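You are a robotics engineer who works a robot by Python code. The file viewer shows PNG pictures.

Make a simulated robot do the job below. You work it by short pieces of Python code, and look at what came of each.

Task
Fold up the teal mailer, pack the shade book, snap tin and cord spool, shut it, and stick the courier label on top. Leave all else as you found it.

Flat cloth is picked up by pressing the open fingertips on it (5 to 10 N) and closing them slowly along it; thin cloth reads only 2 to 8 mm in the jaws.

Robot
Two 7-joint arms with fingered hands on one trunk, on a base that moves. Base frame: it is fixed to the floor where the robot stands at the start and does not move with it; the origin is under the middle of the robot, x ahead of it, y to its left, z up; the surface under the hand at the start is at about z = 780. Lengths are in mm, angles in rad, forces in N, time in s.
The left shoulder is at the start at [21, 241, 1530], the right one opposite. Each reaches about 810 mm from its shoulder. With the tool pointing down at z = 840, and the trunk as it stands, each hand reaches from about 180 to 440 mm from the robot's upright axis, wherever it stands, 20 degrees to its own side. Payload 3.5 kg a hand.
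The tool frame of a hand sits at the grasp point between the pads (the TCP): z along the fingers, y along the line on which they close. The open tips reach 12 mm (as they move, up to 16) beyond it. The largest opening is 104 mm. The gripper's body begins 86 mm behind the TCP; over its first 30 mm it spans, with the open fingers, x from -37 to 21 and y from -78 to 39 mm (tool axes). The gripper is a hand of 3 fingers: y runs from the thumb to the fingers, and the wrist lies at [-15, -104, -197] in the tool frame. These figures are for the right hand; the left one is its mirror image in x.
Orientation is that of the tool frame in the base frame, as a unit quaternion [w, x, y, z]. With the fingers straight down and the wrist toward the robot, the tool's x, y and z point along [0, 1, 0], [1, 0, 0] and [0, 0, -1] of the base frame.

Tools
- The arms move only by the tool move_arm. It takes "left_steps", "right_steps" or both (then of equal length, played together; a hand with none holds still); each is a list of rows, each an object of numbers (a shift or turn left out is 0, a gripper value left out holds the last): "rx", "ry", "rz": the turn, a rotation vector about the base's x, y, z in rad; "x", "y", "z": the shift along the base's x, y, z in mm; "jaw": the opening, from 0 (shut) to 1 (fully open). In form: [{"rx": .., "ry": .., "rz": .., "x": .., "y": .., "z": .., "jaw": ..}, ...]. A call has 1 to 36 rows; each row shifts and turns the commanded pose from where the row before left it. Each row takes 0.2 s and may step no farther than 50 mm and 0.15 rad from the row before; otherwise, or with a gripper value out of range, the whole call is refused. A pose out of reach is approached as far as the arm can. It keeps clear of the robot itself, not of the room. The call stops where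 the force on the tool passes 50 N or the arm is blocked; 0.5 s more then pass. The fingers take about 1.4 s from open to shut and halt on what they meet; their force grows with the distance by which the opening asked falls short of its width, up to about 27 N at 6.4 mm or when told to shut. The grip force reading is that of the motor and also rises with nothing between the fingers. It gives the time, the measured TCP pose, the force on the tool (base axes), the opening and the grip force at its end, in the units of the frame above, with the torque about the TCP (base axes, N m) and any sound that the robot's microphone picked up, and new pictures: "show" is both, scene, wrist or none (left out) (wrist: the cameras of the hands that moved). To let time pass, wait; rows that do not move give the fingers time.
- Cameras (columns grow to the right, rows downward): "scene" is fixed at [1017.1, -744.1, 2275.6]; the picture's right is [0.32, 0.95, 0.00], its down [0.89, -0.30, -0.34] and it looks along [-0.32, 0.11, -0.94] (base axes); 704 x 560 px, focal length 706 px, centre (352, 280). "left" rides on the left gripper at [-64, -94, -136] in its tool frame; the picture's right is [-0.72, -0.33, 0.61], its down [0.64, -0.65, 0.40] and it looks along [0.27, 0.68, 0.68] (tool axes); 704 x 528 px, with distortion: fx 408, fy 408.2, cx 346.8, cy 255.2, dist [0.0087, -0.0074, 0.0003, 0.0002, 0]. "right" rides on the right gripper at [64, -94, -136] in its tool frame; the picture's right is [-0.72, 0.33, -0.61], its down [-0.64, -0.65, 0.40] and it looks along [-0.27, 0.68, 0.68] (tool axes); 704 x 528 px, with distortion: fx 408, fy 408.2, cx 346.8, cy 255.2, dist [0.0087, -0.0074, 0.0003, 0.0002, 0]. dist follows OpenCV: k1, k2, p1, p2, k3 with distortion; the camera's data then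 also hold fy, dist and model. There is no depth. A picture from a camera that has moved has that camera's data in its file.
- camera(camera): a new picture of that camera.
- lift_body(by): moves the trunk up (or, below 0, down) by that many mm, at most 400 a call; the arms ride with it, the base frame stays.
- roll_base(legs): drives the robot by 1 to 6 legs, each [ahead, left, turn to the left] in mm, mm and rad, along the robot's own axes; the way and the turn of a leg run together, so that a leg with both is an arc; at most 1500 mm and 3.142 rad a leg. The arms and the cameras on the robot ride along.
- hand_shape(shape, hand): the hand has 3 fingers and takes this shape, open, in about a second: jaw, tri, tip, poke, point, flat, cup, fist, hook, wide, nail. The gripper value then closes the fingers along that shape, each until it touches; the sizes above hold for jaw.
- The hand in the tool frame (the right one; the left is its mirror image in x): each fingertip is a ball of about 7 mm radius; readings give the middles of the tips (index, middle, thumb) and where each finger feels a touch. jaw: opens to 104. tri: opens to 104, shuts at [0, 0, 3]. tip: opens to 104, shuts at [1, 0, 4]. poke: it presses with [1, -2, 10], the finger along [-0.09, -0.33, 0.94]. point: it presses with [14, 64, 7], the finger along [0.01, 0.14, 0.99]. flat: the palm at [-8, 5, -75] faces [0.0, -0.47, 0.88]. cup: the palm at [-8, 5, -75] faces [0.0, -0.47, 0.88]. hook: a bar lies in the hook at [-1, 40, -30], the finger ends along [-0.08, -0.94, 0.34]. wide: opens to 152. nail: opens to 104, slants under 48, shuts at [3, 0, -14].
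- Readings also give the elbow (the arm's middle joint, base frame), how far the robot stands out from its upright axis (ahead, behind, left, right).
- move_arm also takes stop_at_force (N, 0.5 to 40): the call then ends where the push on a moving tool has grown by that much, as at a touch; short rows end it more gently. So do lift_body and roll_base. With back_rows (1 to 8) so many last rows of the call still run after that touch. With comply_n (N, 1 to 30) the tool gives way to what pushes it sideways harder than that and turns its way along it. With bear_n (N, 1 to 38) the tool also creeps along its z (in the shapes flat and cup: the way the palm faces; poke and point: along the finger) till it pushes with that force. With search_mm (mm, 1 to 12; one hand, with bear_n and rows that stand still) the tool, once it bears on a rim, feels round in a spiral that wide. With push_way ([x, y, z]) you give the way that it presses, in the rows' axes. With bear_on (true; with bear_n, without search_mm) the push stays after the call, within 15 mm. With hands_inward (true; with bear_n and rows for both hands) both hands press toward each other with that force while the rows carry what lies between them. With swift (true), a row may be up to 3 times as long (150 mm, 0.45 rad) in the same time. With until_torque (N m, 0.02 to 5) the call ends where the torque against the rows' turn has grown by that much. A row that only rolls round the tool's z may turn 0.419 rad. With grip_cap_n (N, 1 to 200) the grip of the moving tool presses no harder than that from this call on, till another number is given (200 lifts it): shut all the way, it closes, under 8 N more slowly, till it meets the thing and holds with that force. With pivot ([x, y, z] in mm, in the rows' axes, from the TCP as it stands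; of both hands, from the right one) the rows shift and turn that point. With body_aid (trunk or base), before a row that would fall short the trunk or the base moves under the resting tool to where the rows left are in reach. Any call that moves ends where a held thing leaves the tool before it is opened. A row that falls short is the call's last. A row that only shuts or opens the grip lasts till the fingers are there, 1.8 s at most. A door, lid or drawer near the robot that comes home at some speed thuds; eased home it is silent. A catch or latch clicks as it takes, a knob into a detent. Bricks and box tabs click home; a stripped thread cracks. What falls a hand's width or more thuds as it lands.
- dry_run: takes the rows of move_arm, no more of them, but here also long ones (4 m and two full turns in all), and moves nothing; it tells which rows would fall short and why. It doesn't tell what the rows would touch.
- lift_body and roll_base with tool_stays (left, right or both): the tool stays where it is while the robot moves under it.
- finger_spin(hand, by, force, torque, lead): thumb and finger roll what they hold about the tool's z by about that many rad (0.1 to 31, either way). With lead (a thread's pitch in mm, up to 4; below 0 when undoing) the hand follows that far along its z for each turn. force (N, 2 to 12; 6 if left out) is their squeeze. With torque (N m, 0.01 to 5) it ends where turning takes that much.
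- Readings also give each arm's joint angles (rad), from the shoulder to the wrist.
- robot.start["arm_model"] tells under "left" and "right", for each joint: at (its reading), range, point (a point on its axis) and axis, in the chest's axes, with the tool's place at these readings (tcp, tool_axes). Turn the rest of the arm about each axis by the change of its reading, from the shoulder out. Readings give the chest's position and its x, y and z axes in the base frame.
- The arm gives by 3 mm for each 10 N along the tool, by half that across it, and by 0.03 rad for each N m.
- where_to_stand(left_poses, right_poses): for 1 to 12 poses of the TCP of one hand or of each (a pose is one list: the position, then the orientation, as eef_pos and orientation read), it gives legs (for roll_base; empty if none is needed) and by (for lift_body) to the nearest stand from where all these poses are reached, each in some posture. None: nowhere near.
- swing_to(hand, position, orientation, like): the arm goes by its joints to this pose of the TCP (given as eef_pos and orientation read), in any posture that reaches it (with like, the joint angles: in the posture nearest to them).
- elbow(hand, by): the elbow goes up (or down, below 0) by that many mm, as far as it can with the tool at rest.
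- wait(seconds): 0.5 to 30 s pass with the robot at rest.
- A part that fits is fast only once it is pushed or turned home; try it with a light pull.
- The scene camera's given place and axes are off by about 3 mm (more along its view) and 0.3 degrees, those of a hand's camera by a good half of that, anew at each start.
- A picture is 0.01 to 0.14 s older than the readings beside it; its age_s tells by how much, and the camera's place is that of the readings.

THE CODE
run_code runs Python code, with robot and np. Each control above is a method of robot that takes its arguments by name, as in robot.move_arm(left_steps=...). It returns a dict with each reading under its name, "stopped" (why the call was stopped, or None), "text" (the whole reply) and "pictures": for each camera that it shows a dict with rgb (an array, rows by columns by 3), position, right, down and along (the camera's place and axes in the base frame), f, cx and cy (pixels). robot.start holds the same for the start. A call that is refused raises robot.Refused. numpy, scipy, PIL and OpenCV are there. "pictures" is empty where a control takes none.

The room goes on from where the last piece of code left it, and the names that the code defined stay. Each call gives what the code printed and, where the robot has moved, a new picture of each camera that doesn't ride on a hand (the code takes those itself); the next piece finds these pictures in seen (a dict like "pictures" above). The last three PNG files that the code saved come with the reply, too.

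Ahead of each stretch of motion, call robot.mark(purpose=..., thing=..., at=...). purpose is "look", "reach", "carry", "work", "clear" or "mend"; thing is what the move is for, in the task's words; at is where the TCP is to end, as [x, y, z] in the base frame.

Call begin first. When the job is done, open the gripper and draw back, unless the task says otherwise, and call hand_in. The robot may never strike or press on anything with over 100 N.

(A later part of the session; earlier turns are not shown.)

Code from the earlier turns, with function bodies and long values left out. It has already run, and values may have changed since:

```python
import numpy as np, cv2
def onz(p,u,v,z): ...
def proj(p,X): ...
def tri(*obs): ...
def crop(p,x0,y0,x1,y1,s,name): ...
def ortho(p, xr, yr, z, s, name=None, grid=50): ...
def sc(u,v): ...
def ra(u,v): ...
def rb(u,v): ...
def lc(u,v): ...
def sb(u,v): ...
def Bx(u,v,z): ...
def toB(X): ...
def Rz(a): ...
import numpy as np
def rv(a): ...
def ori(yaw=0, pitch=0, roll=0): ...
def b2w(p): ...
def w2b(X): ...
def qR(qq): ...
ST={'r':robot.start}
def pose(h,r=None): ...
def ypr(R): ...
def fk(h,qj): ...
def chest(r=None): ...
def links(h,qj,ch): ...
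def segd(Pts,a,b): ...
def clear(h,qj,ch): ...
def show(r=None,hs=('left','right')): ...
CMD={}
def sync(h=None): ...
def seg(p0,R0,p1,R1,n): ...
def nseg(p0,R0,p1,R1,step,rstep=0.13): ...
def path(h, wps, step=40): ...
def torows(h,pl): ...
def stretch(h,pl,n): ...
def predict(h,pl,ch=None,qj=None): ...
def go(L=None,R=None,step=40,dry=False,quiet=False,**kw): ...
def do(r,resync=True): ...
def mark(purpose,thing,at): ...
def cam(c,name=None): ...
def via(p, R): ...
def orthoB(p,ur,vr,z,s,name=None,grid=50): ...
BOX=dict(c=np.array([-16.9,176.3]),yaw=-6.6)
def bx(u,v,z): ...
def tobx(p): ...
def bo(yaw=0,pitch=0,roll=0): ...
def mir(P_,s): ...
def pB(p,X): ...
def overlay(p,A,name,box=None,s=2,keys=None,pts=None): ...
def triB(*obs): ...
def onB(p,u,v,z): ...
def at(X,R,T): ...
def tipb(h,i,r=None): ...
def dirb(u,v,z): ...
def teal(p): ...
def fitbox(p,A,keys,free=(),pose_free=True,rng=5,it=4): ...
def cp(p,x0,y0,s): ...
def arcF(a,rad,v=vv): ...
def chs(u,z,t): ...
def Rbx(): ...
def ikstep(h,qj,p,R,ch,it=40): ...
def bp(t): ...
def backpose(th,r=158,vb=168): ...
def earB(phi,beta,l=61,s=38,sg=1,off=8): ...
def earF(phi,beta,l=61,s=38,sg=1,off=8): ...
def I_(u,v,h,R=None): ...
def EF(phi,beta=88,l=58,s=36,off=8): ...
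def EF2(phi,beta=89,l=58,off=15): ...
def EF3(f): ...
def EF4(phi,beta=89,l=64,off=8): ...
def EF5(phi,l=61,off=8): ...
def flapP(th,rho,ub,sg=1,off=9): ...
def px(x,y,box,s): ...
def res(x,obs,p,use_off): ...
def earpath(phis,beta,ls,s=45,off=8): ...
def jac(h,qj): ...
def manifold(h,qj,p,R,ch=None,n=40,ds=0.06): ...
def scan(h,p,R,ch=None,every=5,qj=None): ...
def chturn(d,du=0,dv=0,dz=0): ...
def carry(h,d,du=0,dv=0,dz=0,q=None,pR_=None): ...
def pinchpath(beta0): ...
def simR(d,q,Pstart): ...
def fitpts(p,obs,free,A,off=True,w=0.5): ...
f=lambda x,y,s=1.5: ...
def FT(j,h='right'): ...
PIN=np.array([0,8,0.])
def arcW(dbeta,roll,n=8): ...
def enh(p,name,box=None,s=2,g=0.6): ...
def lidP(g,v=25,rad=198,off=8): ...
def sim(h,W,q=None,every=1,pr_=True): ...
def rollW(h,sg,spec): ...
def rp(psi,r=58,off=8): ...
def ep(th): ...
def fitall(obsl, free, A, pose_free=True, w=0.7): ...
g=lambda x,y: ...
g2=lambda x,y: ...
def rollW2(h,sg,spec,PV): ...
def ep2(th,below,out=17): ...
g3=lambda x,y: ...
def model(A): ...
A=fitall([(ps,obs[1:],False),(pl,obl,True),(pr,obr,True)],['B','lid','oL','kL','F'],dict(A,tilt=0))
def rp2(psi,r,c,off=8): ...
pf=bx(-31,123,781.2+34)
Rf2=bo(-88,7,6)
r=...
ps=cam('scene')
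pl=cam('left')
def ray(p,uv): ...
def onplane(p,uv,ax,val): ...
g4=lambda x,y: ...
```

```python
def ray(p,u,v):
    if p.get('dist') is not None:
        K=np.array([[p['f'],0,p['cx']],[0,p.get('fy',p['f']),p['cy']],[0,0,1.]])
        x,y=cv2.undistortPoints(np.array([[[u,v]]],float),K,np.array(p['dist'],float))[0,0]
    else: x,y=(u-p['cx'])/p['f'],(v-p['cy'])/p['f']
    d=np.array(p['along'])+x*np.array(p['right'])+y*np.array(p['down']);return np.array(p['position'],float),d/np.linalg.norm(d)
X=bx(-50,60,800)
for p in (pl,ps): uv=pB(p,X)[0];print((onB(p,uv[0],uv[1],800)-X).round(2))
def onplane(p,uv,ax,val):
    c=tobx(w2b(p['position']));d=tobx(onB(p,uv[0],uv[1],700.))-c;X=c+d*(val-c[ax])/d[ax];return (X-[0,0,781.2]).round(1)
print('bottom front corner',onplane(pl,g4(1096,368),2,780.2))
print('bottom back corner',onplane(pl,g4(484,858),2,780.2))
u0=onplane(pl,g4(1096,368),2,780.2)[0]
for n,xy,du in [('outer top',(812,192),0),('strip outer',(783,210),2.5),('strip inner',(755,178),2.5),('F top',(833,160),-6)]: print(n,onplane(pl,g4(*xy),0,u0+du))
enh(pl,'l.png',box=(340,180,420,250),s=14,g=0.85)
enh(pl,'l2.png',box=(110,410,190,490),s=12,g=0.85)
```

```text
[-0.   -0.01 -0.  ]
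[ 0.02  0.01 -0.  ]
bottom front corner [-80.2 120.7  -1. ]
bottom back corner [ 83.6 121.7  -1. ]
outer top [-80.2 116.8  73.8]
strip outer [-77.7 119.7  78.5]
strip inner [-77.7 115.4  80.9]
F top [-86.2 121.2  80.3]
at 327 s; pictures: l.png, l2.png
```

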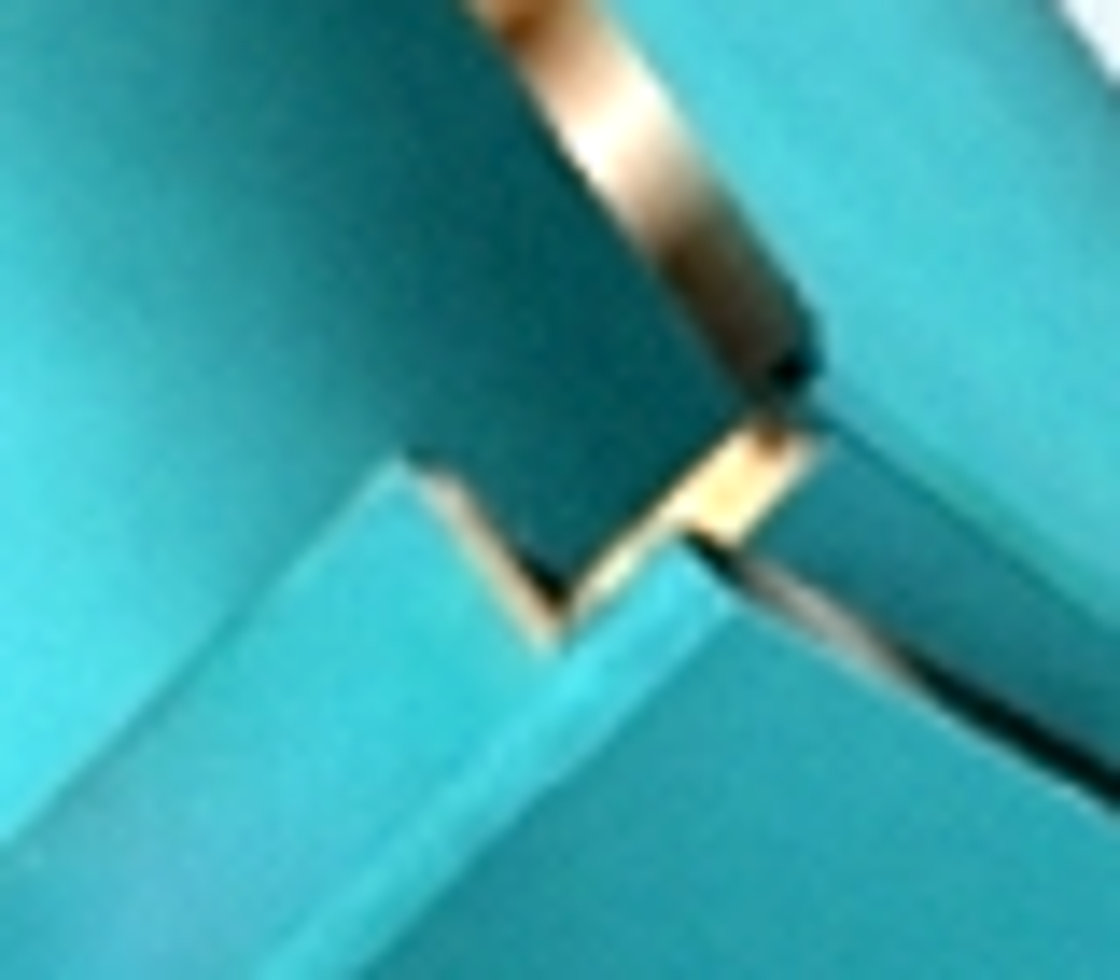

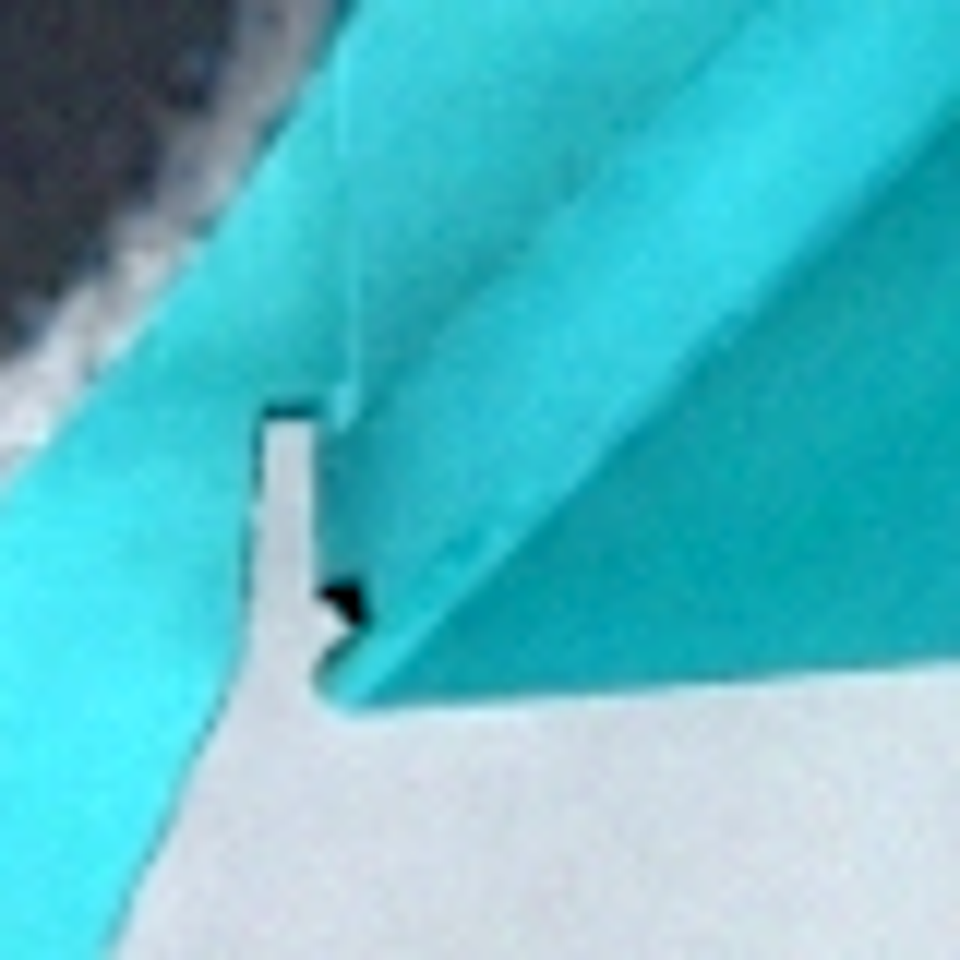

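```python
Rg=bo(-88,6,4);pg=bx(-24,121.5,781.2+18)
mark('work','mailer left side wall',pg)
r=go(L=[(pf+dirb(0,-1.5,3),bo(-88,-1,6),0.23),(None,None,0.23),(bx(-28,121,781.2+28),bo(-88,3,5),0.23),(pg,Rg,0.23),(None,None,0.23)],stop_at_force=10)
print(tipb('left',0),tipb('left',1),tipb('left',2),r.get('left_touch'))
if not r['stopped']:
    r=go(L=[(None,None,0.0),(None,None,0.0),(None,None,0.0)])
    print(tipb('left',0),tipb('left',1),tipb('left',2),r.get('left_touch'),r['left_moment'])
ps=cam('scene');pl=cam('left')
enh(ps,'s.png',box=(500,220,620,350),s=8,g=0.6);enh(pl,'l.png',box=(100,100,560,500),s=2.6,g=0.85)
```

```text
t 329.1 stopped: None {'heard': 'click, click'}
L [-37.4 403.8 799.4] ypr [-105.1    5.6    3.8] F [ 0.4 -0.5  0.2] w 24.5 gf 0.1 jaw el [-270.  533. 1064.] clr 515
   tips [[-47.8, 387.6, 798.1], [-31.9, 383.2, 798.5], [-31.9, 421.5, 794.7]] q [1.24, 0.58, -1.28, 0.8, -1.11, 1.41, 1.27]
   extra {'right_touch': [[5.8, 11.7, 1.5], [-9.0, 5.8, 6.2], [-0.2, 7.3, -0.7]], "left joints allow a turn about the tool's z of": [0.349, -1.047], 'heard': 'click, click', 'stops so far': 1}
[-29.1 103.3 798.1] [-12.7 103.8 798.5] [-24.  140.4 794.7] None
t 330.9 stopped: None {}
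L [-37.6 404.6 798.1] ypr [-105.1    5.6    3.8] F [-0.5  0.9 -0.4] w 4.0 gf 27.6 jaw el [-270.  533. 1064.] clr 515
   tips [[-44.8, 401.1, 795.5], [-29.6, 395.6, 796.4], [-34.1, 416.8, 794.9]] q [1.24, 0.58, -1.28, 0.8, -1.11, 1.41, 1.27]
   extra {'left_mean force': [0.38, 0.52, -0.02], 'left_touch': [[-5.2, 1.4, 2.7], [11.1, 1.7, 3.1], [0.4, -8.1, 3.2]], 'right_mean force': [-0.37, -0.62, 0.44], 'right_touch': [[6.1, 12.5, 1.4], [-9.2, 5.7, 6.5], [0.2, 6.3, -1.1]], "left joints allow a turn about the tool's z of": [0.349, -1.047], 'stops so far': 1}
[-30.3 117.1 795.5] [-14.1 116.2 796.4] [-24.6 135.2 794.9] [[-5.2, 1.4, 2.7], [11.1, 1.7, 3.1], [0.4, -8.1, 3.2]] [0.04, 0.03, -0.02]
at 331 s; pictures: scene, s.png, l.png
```

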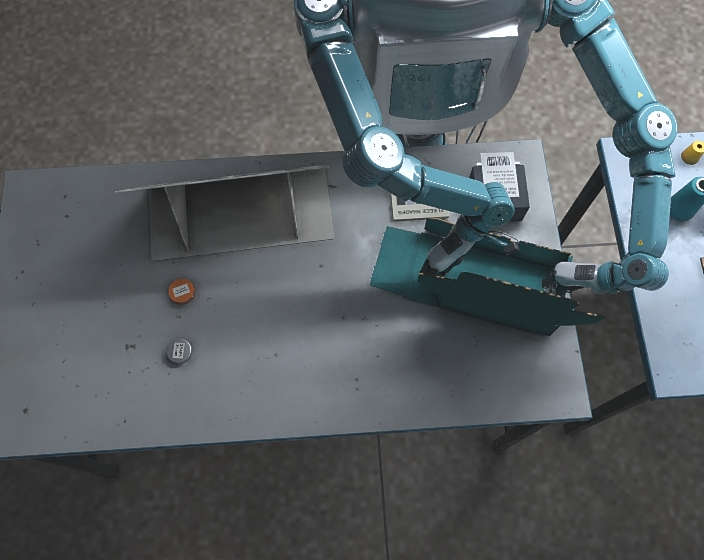

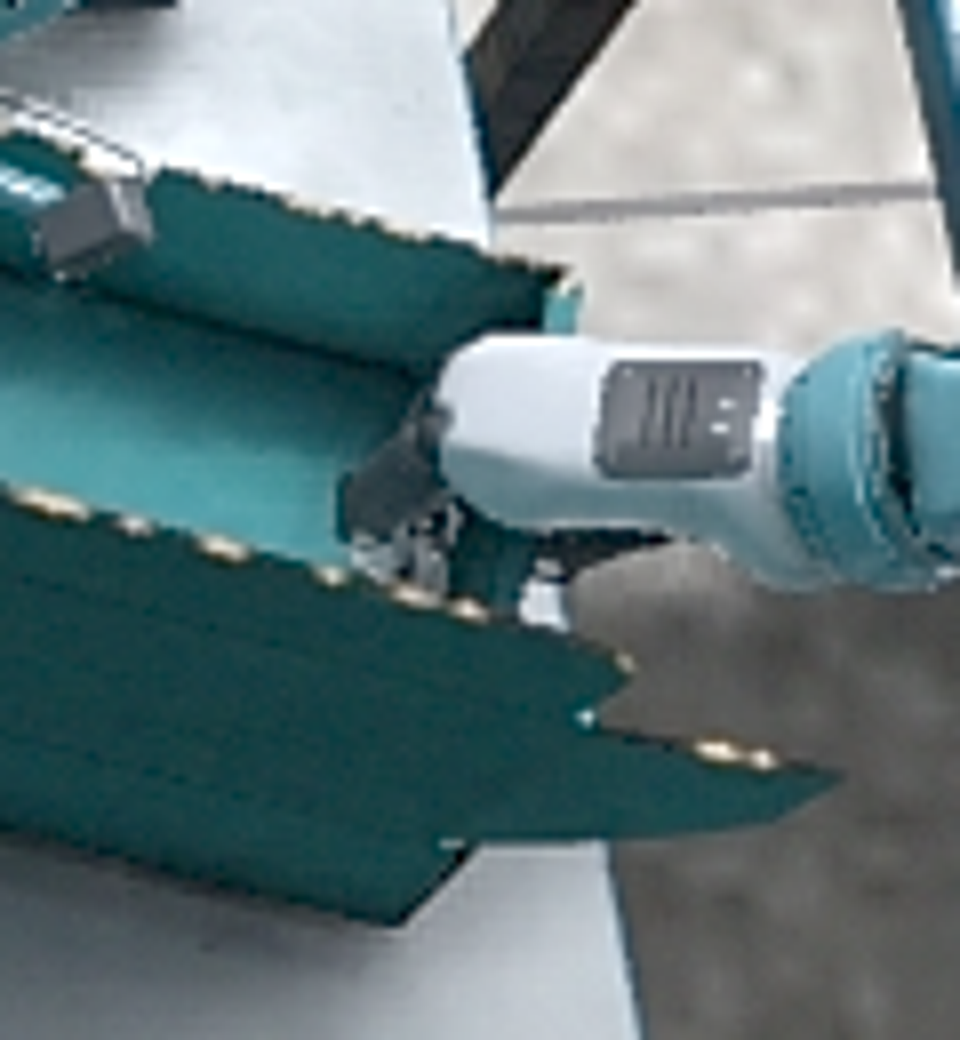

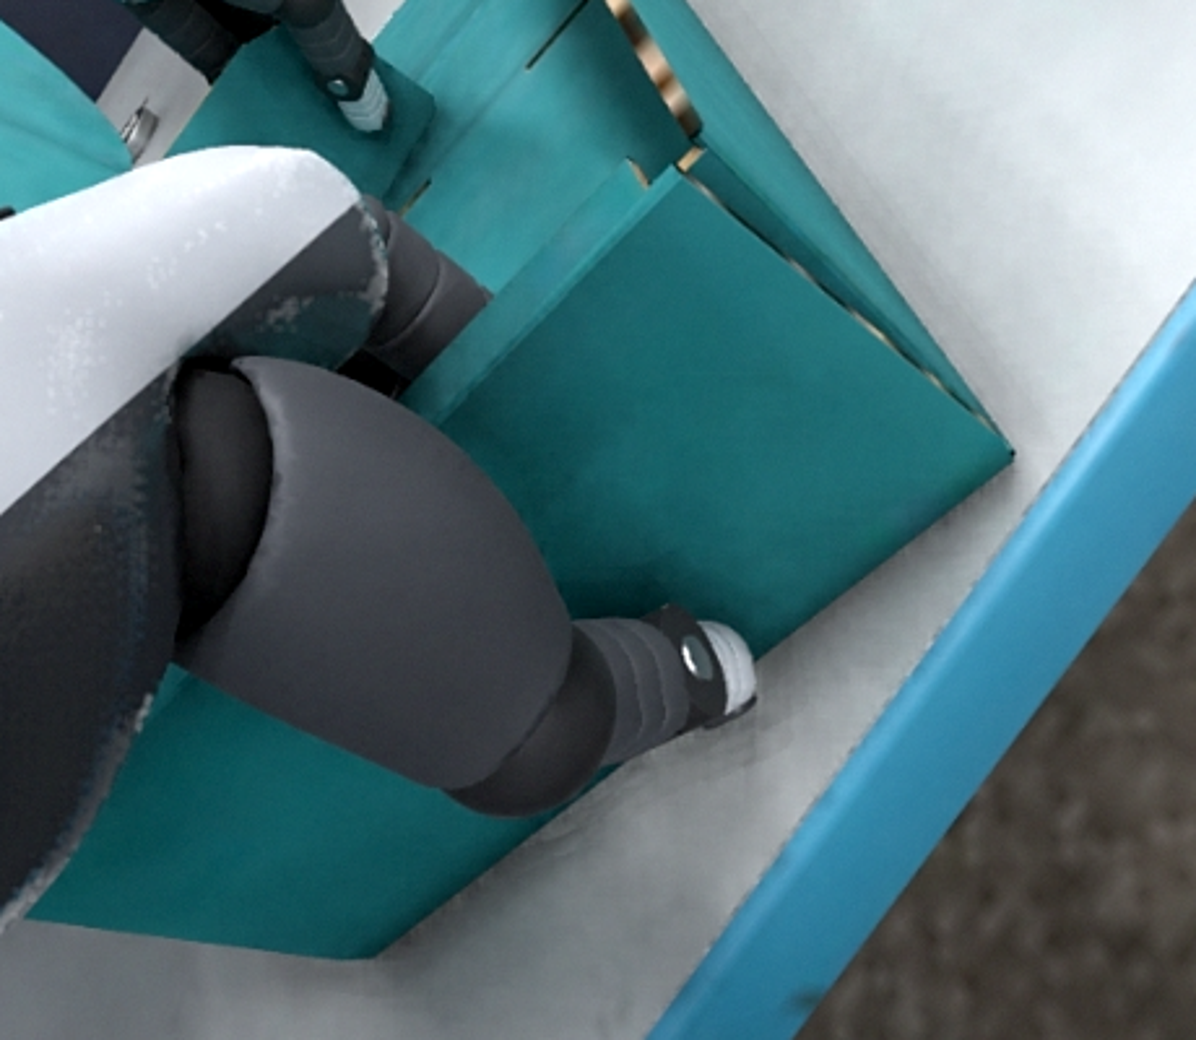

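```python
pr=cam('right');A.update(oL=90,kL=90,tilt=0,B=88,F=85,lid=-6)
A=fitbox(ps,A,['oR','iR','B'],free=[],rng=4)
overlay(ps,A,'s.png',box=(350,170,650,380),s=4.5);overlay(pr,A,'r.png',s=1.5);overlay(pl,A,'l.png',s=1.5,keys=['base','oL','F','oR','iR'])
sync();pLc,RLc=CMD['left'];pRc,RRc=CMD['right'];PV=pRc+RRc@PIN
sh=np.array([10,8,0.]);dl=14
LW=[(PV+sh*t+Rz(np.radians(dl*t))@(pLc-PV),Rz(np.radians(dl*t))@RLc,None) for t in np.linspace(0,1,9)[1:]]
RW=[(at(PV+sh*t,Rz(np.radians(dl*t))@RRc,PIN),Rz(np.radians(dl*t))@RRc,None) for t in np.linspace(0,1,9)[1:]]
d=go(L=LW,R=RW,dry=True);print(LW[-1][0])
scan('right',*CMD['right'],every=3)
```

```text
fit [-50.  282.8] -17.7 {} n 23 rms 0.33
left pred clr [516, 516, 516, 516, 516, 516, 516, 516] maxerr 0 elbow [-345.  611. 1067.] q [ 1.09  0.92 -1.27  1.38 -1.13  1.08  1.62] sh-wr 485
right pred clr [56, 56, 56, 56, 56, 56, 56, 56] maxerr 0 elbow [-192.  -21. 1124.] q [ 1.58 -0.13 -2.08  1.36  1.   -1.65  2.58] sh-wr 487
8 rows; every row is in reach
left fingertips at the last pose, as now bent (base frame): [[613.0, -128.0, 796.0], [629.0, -134.0, 797.0], [625.0, -113.0, 795.0]]
right fingertips at the last pose, as now bent (base frame): [[585.0, -398.0, 808.0], [570.0, -399.0, 801.0], [577.0, -387.0, 809.0]]
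[-93.94866766 411.39287685 798.1       ]
  el [-211.   40. 1177.] wr [-156.  240.  989.] clr 125 e 0 [ 1.79 -0.37 -2.43  1.23  1.56 -1.43  2.77]
  el [-205.   27. 1164.] wr [-156.  240.  989.] clr 109 e 0 [ 1.74 -0.32 -2.34  1.23  1.45 -1.51  2.76]
  el [-201.   15. 1150.] wr [-156.  240.  989.] clr 94 e 0 [ 1.68 -0.27 -2.25  1.23  1.35 -1.59  2.75]
  el [-199.    4. 1134.] wr [-156.  240.  989.] clr 78 e 0 [ 1.62 -0.23 -2.15  1.23  1.24 -1.67  2.73]
  el [-198.   -5. 1118.] wr [-156.  240.  989.] clr 62 e 0 [ 1.55 -0.19 -2.06  1.23  1.13 -1.74  2.7 ]
  el [-200.  -13. 1102.] wr [-156.  240.  989.] clr 46 e 0 [ 1.49 -0.16 -1.96  1.23  1.02 -1.81  2.66]
  el [-203.  -19. 1085.] wr [-156.  240.  989.] clr 32 e 0 [ 1.42 -0.14 -1.87  1.23  0.91 -1.87  2.62]
  el [-208.  -24. 1069.] wr [-156.  240.  989.] clr 21 e 0 [ 1.35 -0.12 -1.77  1.23  0.79 -1.93  2.57]
  el [-214.  -27. 1053.] wr [-156.  240.  989.] clr 14 e 0 [ 1.29 -0.11 -1.68  1.23  0.68 -1.97  2.51]
  el [-214.  -27. 1053.] wr [-156.  240.  989.] clr 14 e 0 [ 1.29 -0.11 -1.68  1.23  0.68 -1.97  2.51]
at 331 s; pictures: scene, s.png, r.png, l.png
```

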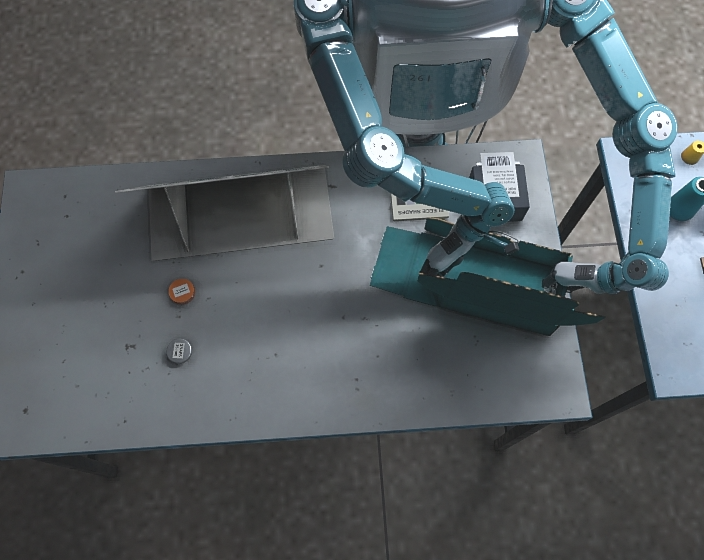

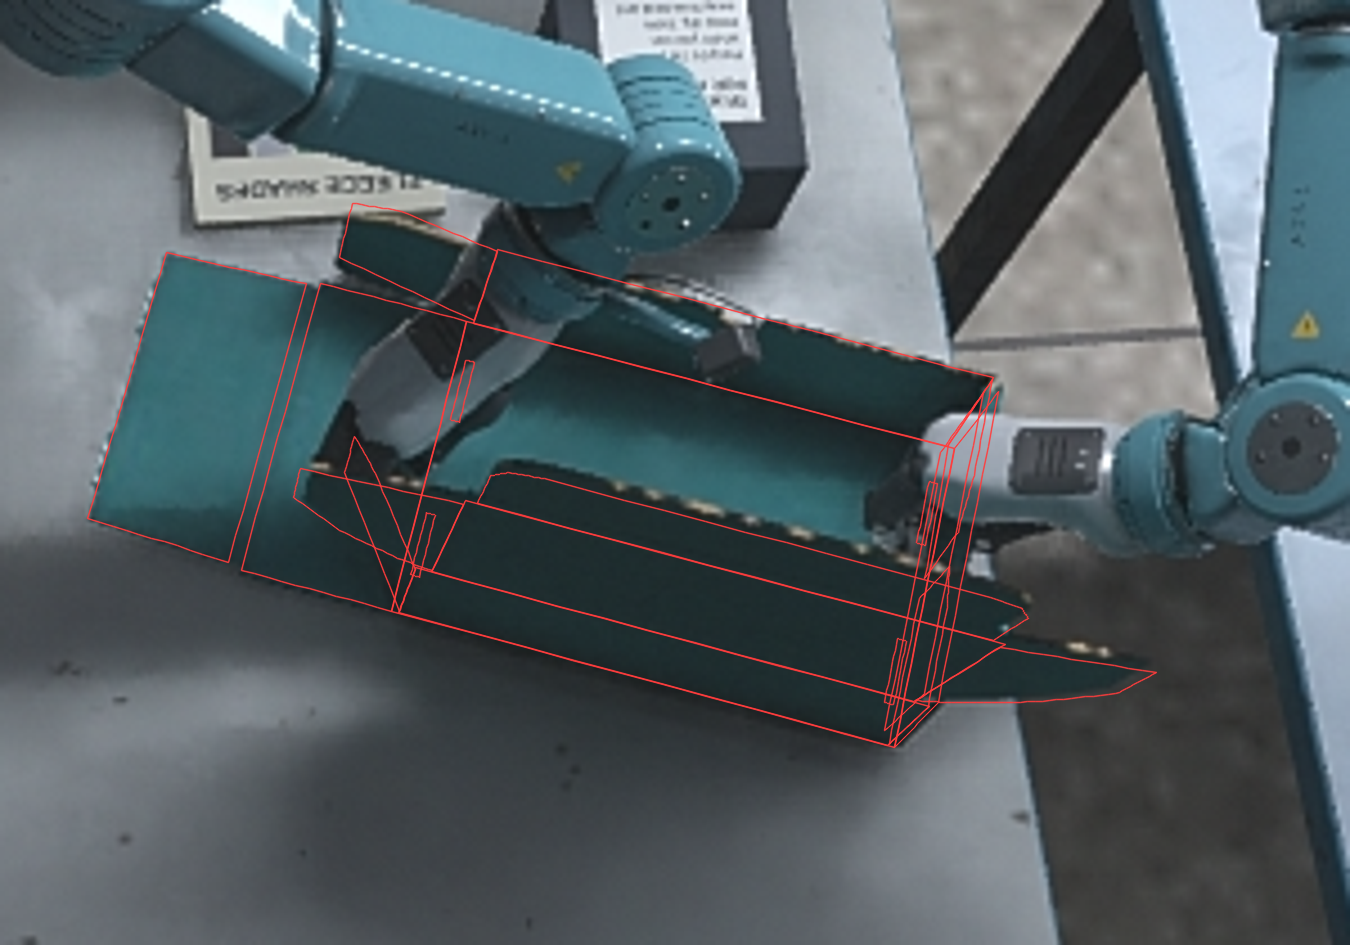

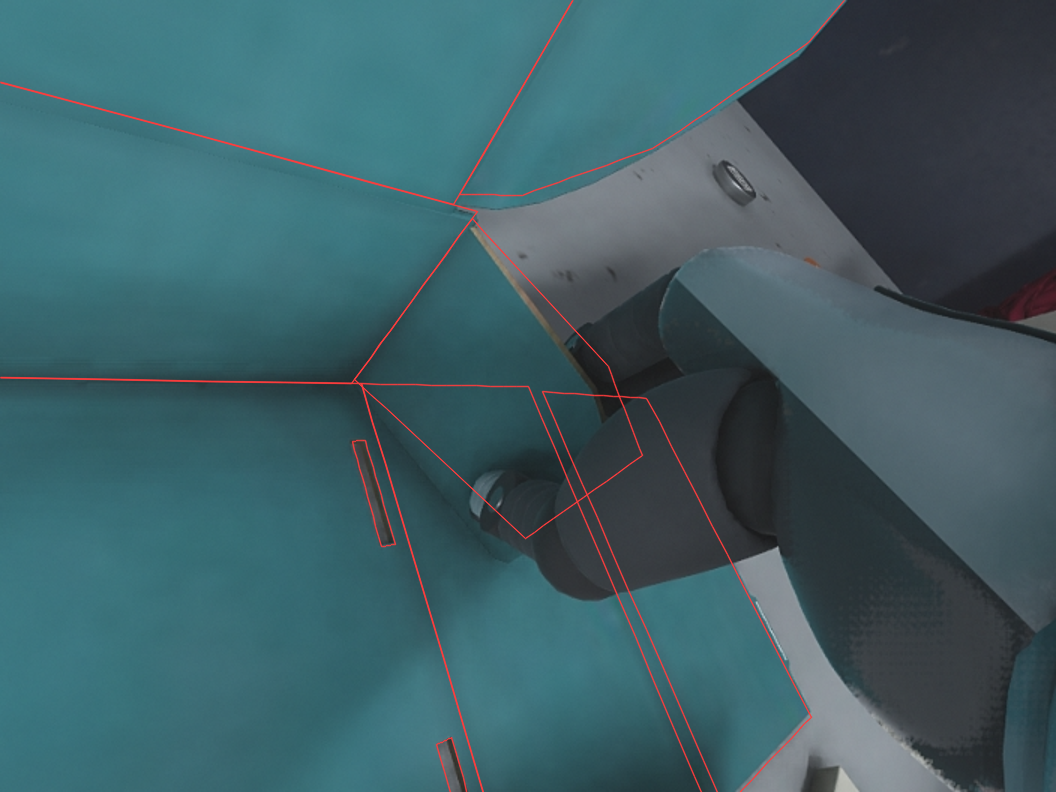

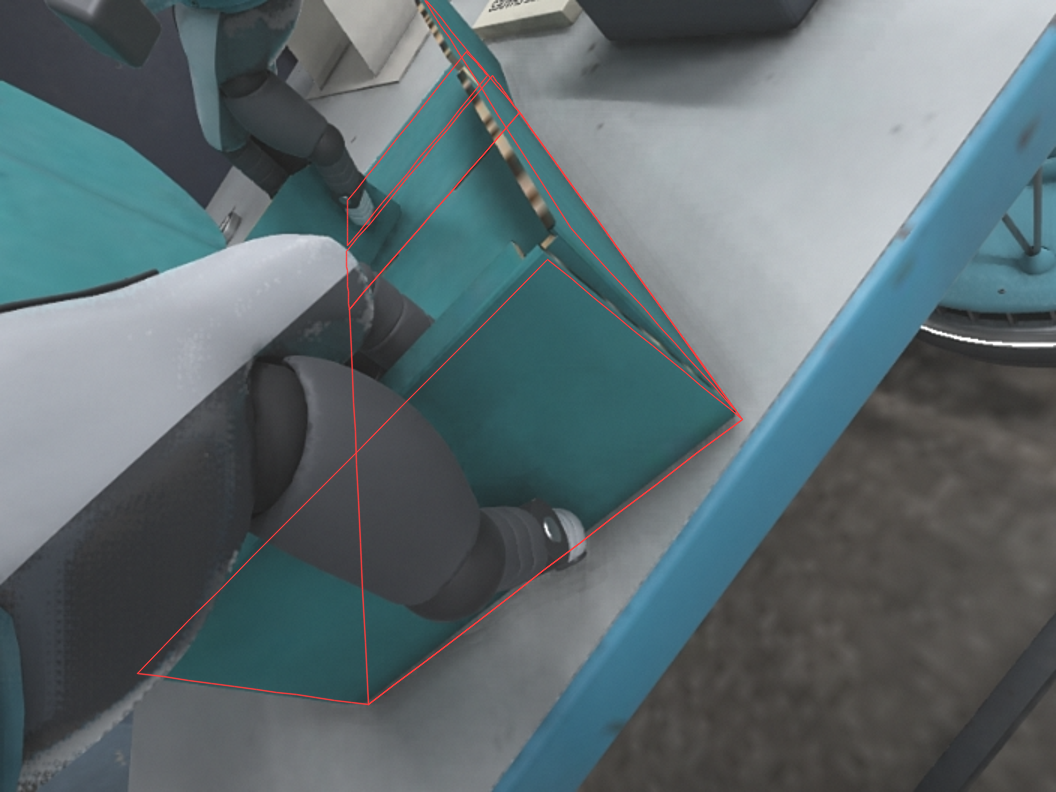

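```python
mark('carry','teal mailer',LW[-1][0])
r=go(L=LW,R=RW)
BOX['c']=(PV+sh+Rz(np.radians(dl))@(bx(0,0,0)-PV))[:2];BOX['yaw']+=dl
ps=cam('scene');pr=cam('right');pl=cam('left')
A=fitbox(ps,A,['oR','iR','B'],free=[],rng=4)
bs=(350,170,650,380)
overlay(ps,A,'s.png',box=bs,s=4.5);overlay(pr,A,'r.png',s=1.5);overlay(pl,A,'l.png',s=1.5,keys=['base','oL','F','oR','iR'])
```

```text
t 333.0 stopped: None {}
L [-94.  410.3 798.2] ypr [-91.2   5.6   3.9] F [0.  0.5 0.3] w 3.9 gf 26.7 jaw el [-345.  611. 1066.] clr 515
   tips [[-100.1, 405.2, 795.6], [-84.1, 403.5, 796.5], [-93.5, 423.0, 794.9]] q [1.1, 0.92, -1.26, 1.38, -1.13, 1.08, 1.62]
R [-61.9 147.  807. ] ypr [-47.9   7.2   4.5] F [-0.8 -0.9  1.8] w 7.4 gf 27.0 jaw el [-197.  -37. 1085.] clr 18
   tips [[-47.4, 138.1, 807.0], [-61.6, 132.3, 801.3], [-59.6, 147.4, 808.7]] q [1.43, -0.07, -1.87, 1.36, 0.78, -1.79, 2.46]
   extra {'left_touch': [[-5.1, 1.3, 3.4], [10.4, 1.1, 3.4], [-0.5, -8.1, 3.3]], 'right_touch': [[5.9, 11.6, 0.9], [-8.7, 6.2, 5.6], [-0.1, 6.8, -1.8]], "left joints allow a turn about the tool's z of": [5.411, -0.698], "right joints allow a turn about the tool's z of": [1.047, -2.269], 'stops so far': 1}
fit [-76.2 290.5] -3.54 {} n 28 rms 0.38
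at 333 s; pictures: scene, s.png, r.png, l.png
```

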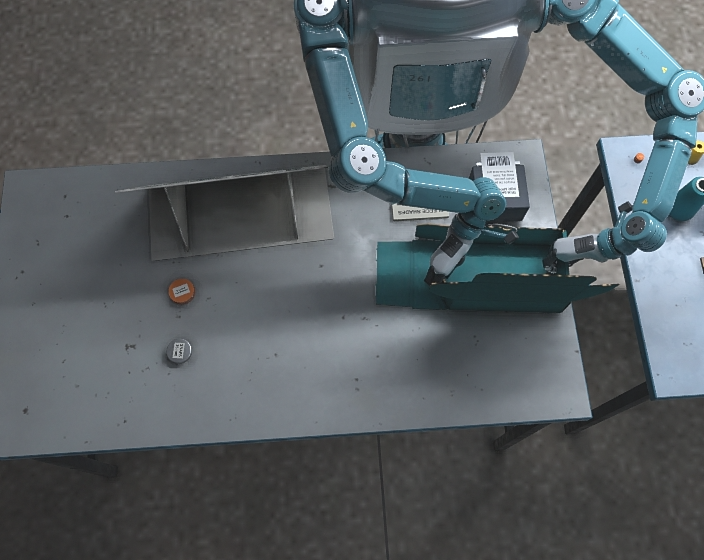

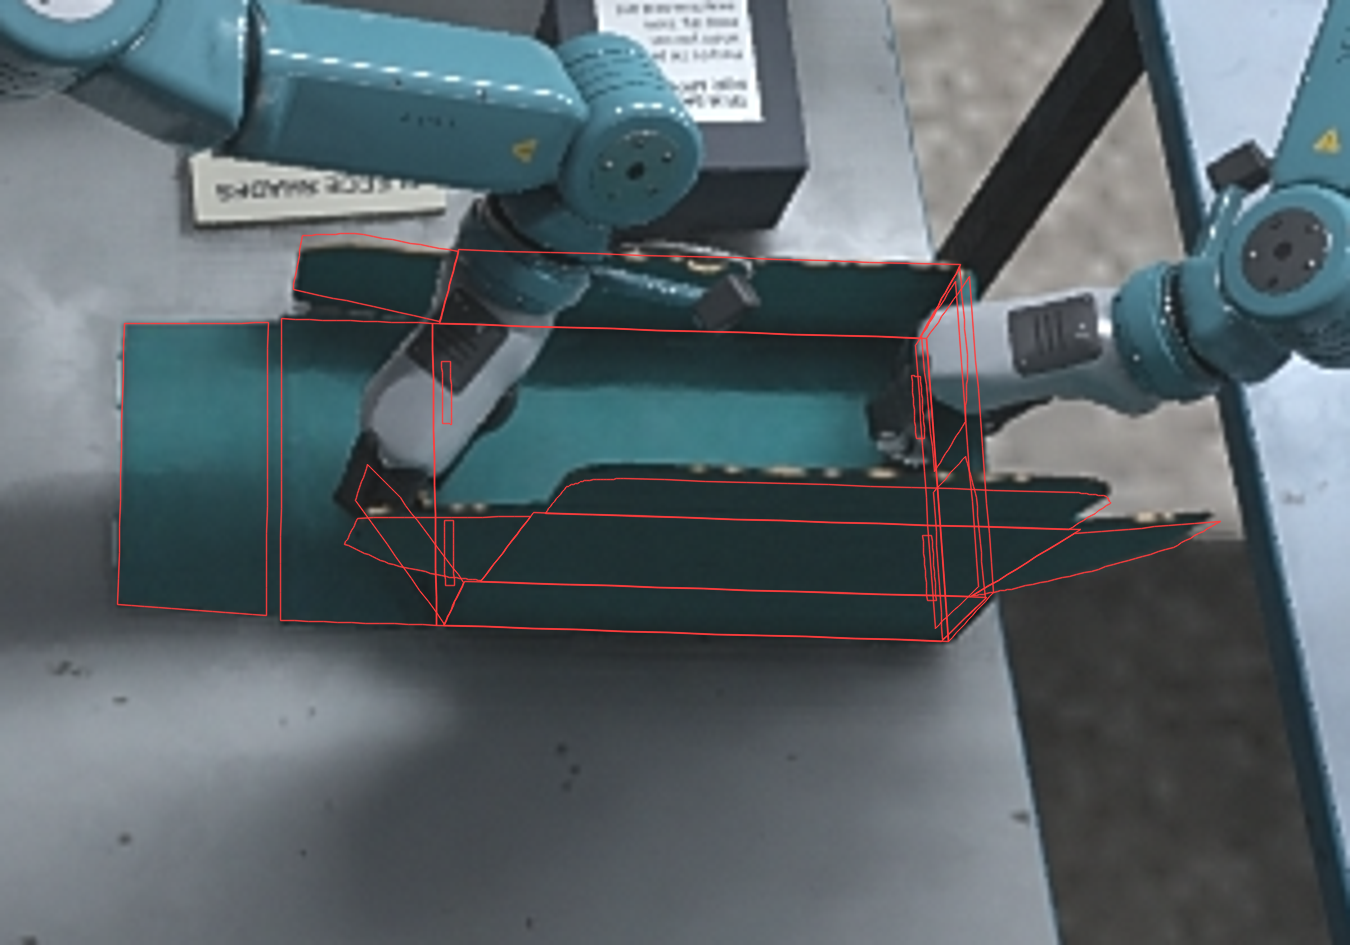

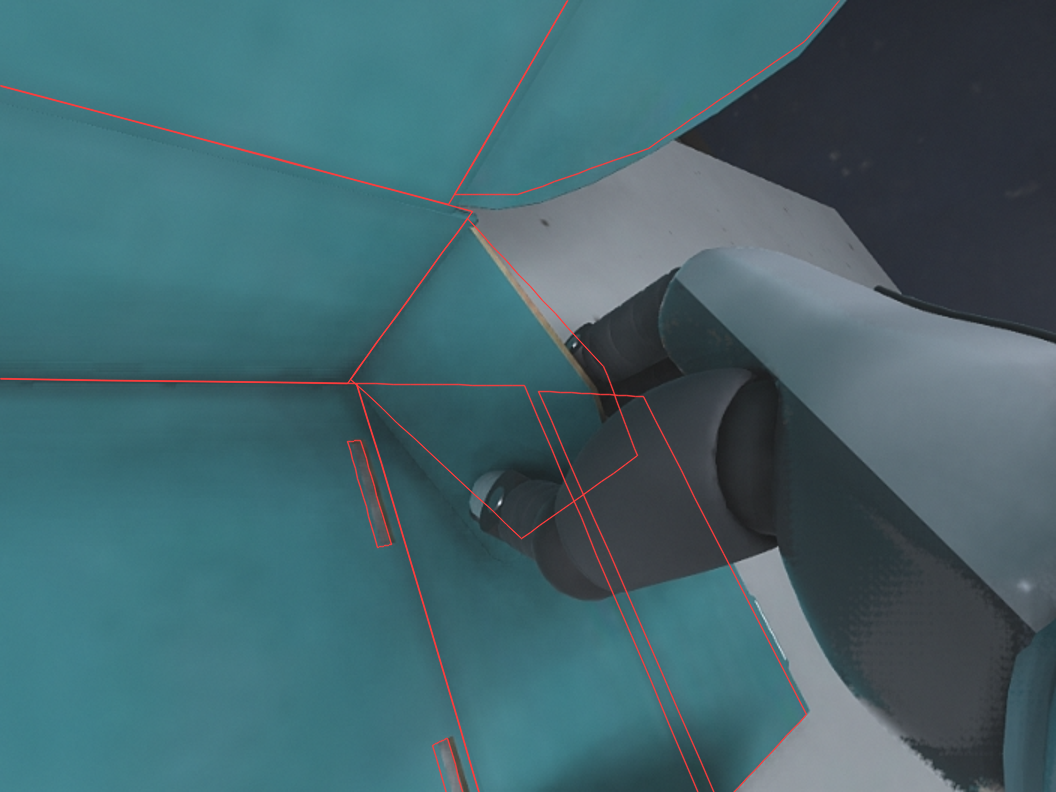

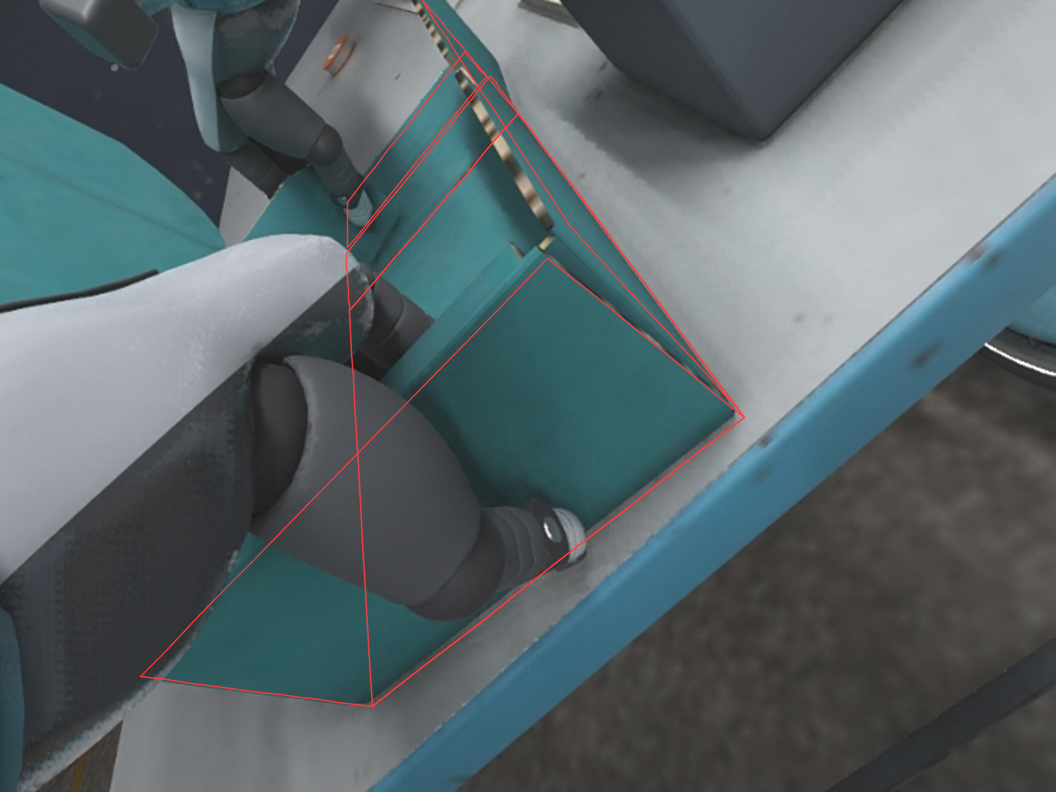

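```python
A.update(eFR=-3,eBR=66,B=89,lid=-5)
def chlift(dz):
    c,A_=chest();return (c+A_[:,0]*(-0.1*dz)*np.array([1,1,0])+[0,0,dz],rv(A_[:,1]*np.radians(-8.5*dz/350))@A_)
def key(u,v,h,yw,pt,rl,j): R_=bo(yw,pt,rl);return at(bx(u,v,781.2+h),R_,FT(j)),R_
KEYS=dict(BRend=key(68,-65,35,0,8,0,1),FR0=key(-100,-192,22,0,-6,0,1),FR90=key(-22,-140,25,0,-3,0,1),FRend=key(-70,-68,25,0,0,0,.7),hook=key(-30,-268,30,-55,-28,0,.55),up45=key(-30,-235,95,-25,-20,0,.6),up90=key(-30,-135,135,20,0,0,.7),psi180=key(-25,-72,86,75,3,0,.65),final=key(-20,-112,25,88,3,0,.1))
for dz in (0,60,100):
    print('== trunk',dz);ch=chlift(dz);q=ST['r']['right_joint angles'];pp_,RR_=CMD['right']
    q=max(manifold('right',q,pp_,RR_,ch),key=lambda x:x[0][0])[0]
    for n,(p,R_) in KEYS.items():
        for pk,Rk in seg(pp_,RR_,p,R_,8): q,e=ikstep('right',q,pk,Rk,ch)
        pp_,RR_=p,R_;m=manifold('right',q,p,R_,ch);eq=max(m,key=lambda x:x[0][1])[0];hi=max(m,key=lambda x:x[0][0])[0]
        Le=links('right',eq,ch);Lh=links('right',hi,ch)
        print(' ',n,'wr',Le['wr'].round(),'sw',round(np.linalg.norm(Le['sh']-Le['wr'])),'eq el',Le['el'].round(),'q2',eq[1].round(2),'clr',round(clear('right',eq,ch)),'| hi z',Lh['el'][2].round(),'clr',round(clear('right',hi,ch)),'e',round(e))
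        q=hi
    for pt in (5.6,20):
        R_=ori(-91.2,pt,3.9);qL,e=ikstep('left',ST['r']['left_joint angles'],CMD['left'][0],R_,ch,it=60);Lk=links('left',qL,ch);print('  L pitch',pt,'sw',round(np.linalg.norm(Lk['sh']-Lk['wr'])),'e',round(e))
```

```text
== trunk 0
  BRend wr [-203.  221.  992.] sw 464 eq el [-227.  -57. 1016.] q2 -0.01 clr -16 | hi z 1210.0 clr 147 e 0
  FR0 wr [-330.  101. 1020.] sw 297 eq el [-268. -167.  971.] q2 0.35 clr -37 | hi z 1267.0 clr 147 e 0
  FR90 wr [-260.  149. 1015.] sw 371 eq el [-230. -129. 1007.] q2 0.23 clr -46 | hi z 1269.0 clr 164 e 0
  FRend wr [-299.  223. 1007.] sw 409 eq el [-255.  -52.  980.] q2 -0.03 clr -8 | hi z 1211.0 clr 149 e 0
  hook wr [-149.   43. 1054.] sw 381 eq el [-219. -226. 1084.] q2 0.57 clr -10 | hi z 1276.0 clr 84 e 0
  up45 wr [-184.   78. 1114.] sw 351 eq el [-200. -201. 1116.] q2 0.48 clr 23 | hi z 1344.0 clr 132 e 0
  up90 wr [-253.  104. 1117.] sw 312 eq el [-194. -170. 1102.] q2 0.37 clr 11 | hi z 1381.0 clr 166 e 0
  psi180 wr [-143.   69. 1060.] sw 395 eq el [-189. -187. 1163.] q2 0.43 clr 47 | hi z 1283.0 clr 108 e 0
  final wr [-103.   52. 1001.] sw 444 eq el [-216. -196. 1061.] q2 0.46 clr -32 | hi z 1219.0 clr 77 e 0
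  L pitch 5.6 sw 484 e 0
  L pitch 20 sw 517 e 0
== trunk 60
  BRend wr [-203.  221.  992.] sw 494 eq el [-257.  -49. 1047.] q2 -0.04 clr 5 | hi z 1209.0 clr 158 e 0
  FR0 wr [-330.  101. 1020.] sw 336 eq el [-303. -177. 1008.] q2 0.38 clr 12 | hi z 1240.0 clr 123 e 0
  FR90 wr [-260.  149. 1015.] sw 404 eq el [-267. -130. 1030.] q2 0.23 clr -13 | hi z 1252.0 clr 148 e 0
  FRend wr [-299.  223. 1007.] sw 441 eq el [-287.  -56. 1014.] q2 -0.02 clr 8 | hi z 1211.0 clr 161 e 0
  hook wr [-149.   43. 1054.] sw 410 eq el [-236. -217. 1110.] q2 0.53 clr 2 | hi z 1276.0 clr 85 e 0
  up45 wr [-184.   78. 1114.] sw 372 eq el [-219. -199. 1130.] q2 0.47 clr 36 | hi z 1346.0 clr 132 e 0
  up90 wr [-253.  104. 1117.] sw 333 eq el [-221. -174. 1109.] q2 0.38 clr 15 | hi z 1371.0 clr 166 e 0
  psi180 wr [-143.   69. 1060.] sw 422 eq el [-204. -185. 1162.] q2 0.42 clr 42 | hi z 1285.0 clr 109 e 0
  final wr [-103.   52. 1001.] sw 476 eq el [-233. -179. 1090.] q2 0.4 clr -16 | hi z 1222.0 clr 79 e 0
  L pitch 5.6 sw 516 e 0
  L pitch 20 sw 551 e 0
== trunk 100
  BRend wr [-203.  221.  992.] sw 518 eq el [-277.  -37. 1072.] q2 -0.09 clr 34 | hi z 1206.0 clr 161 e 0
  FR0 wr [-330.  101. 1020.] sw 366 eq el [-328. -178. 1034.] q2 0.38 clr 42 | hi z 1236.0 clr 117 e 0
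  FR90 wr [-260.  149. 1015.] sw 430 eq el [-284. -127. 1057.] q2 0.21 clr 11 | hi z 1243.0 clr 139 e 0
  FRend wr [-299.  223. 1007.] sw 465 eq el [-306.  -54. 1042.] q2 -0.03 clr 34 | hi z 1213.0 clr 167 e 0
  hook wr [-149.   43. 1054.] sw 433 eq el [-249. -208. 1126.] q2 0.49 clr 7 | hi z 1280.0 clr 87 e 0
  up45 wr [-184.   78. 1114.] sw 391 eq el [-232. -196. 1148.] q2 0.45 clr 45 | hi z 1341.0 clr 132 e 0
  up90 wr [-253.  104. 1117.] sw 353 eq el [-240. -176. 1122.] q2 0.38 clr 33 | hi z 1359.0 clr 163 e 0
  psi180 wr [-143.   69. 1060.] sw 443 eq el [-214. -177. 1174.] q2 0.39 clr 47 | hi z 1287.0 clr 110 e 0
  final wr [-103.   52. 1001.] sw 500 eq el [-246. -163. 1108.] q2 0.34 clr -9 | hi z 1224.0 clr 79 e 0
  L pitch 5.6 sw 540 e 0
  L pitch 20 sw 576 e 0
at 333 s; pictures: none, as the robot has not moved
```

```python
ps=cam('scene');pl_=cam('left','l.png');pr_=cam('right','r.png')
overlay(ps,None,'s.png',s=1.6)
show(ST['r'])
```

```text
t 333.0 stopped: None {}
L [-94.  410.3 798.2] ypr [-91.2   5.6   3.9] F [0.  0.5 0.3] w 3.9 gf 26.7 jaw el [-345.  611. 1066.] clr 515
   tips [[-100.1, 405.2, 795.6], [-84.1, 403.5, 796.5], [-93.5, 423.0, 794.9]] q [1.1, 0.92, -1.26, 1.38, -1.13, 1.08, 1.62]
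R [-61.9 147.  807. ] ypr [-47.9   7.2   4.5] F [-0.8 -0.9  1.8] w 7.4 gf 27.0 jaw el [-197.  -37. 1085.] clr 18
   tips [[-47.4, 138.1, 807.0], [-61.6, 132.3, 801.3], [-59.6, 147.4, 808.7]] q [1.43, -0.07, -1.87, 1.36, 0.78, -1.79, 2.46]
   extra {'left_touch': [[-5.1, 1.3, 3.4], [10.4, 1.1, 3.4], [-0.5, -8.1, 3.3]], 'right_touch': [[5.9, 11.6, 0.9], [-8.7, 6.2, 5.6], [-0.1, 6.8, -1.8]], "left joints allow a turn about the tool's z of": [5.411, -0.698], "right joints allow a turn about the tool's z of": [1.047, -2.269], 'stops so far': 1}
at 333 s; pictures: l.png, r.png, s.png
```

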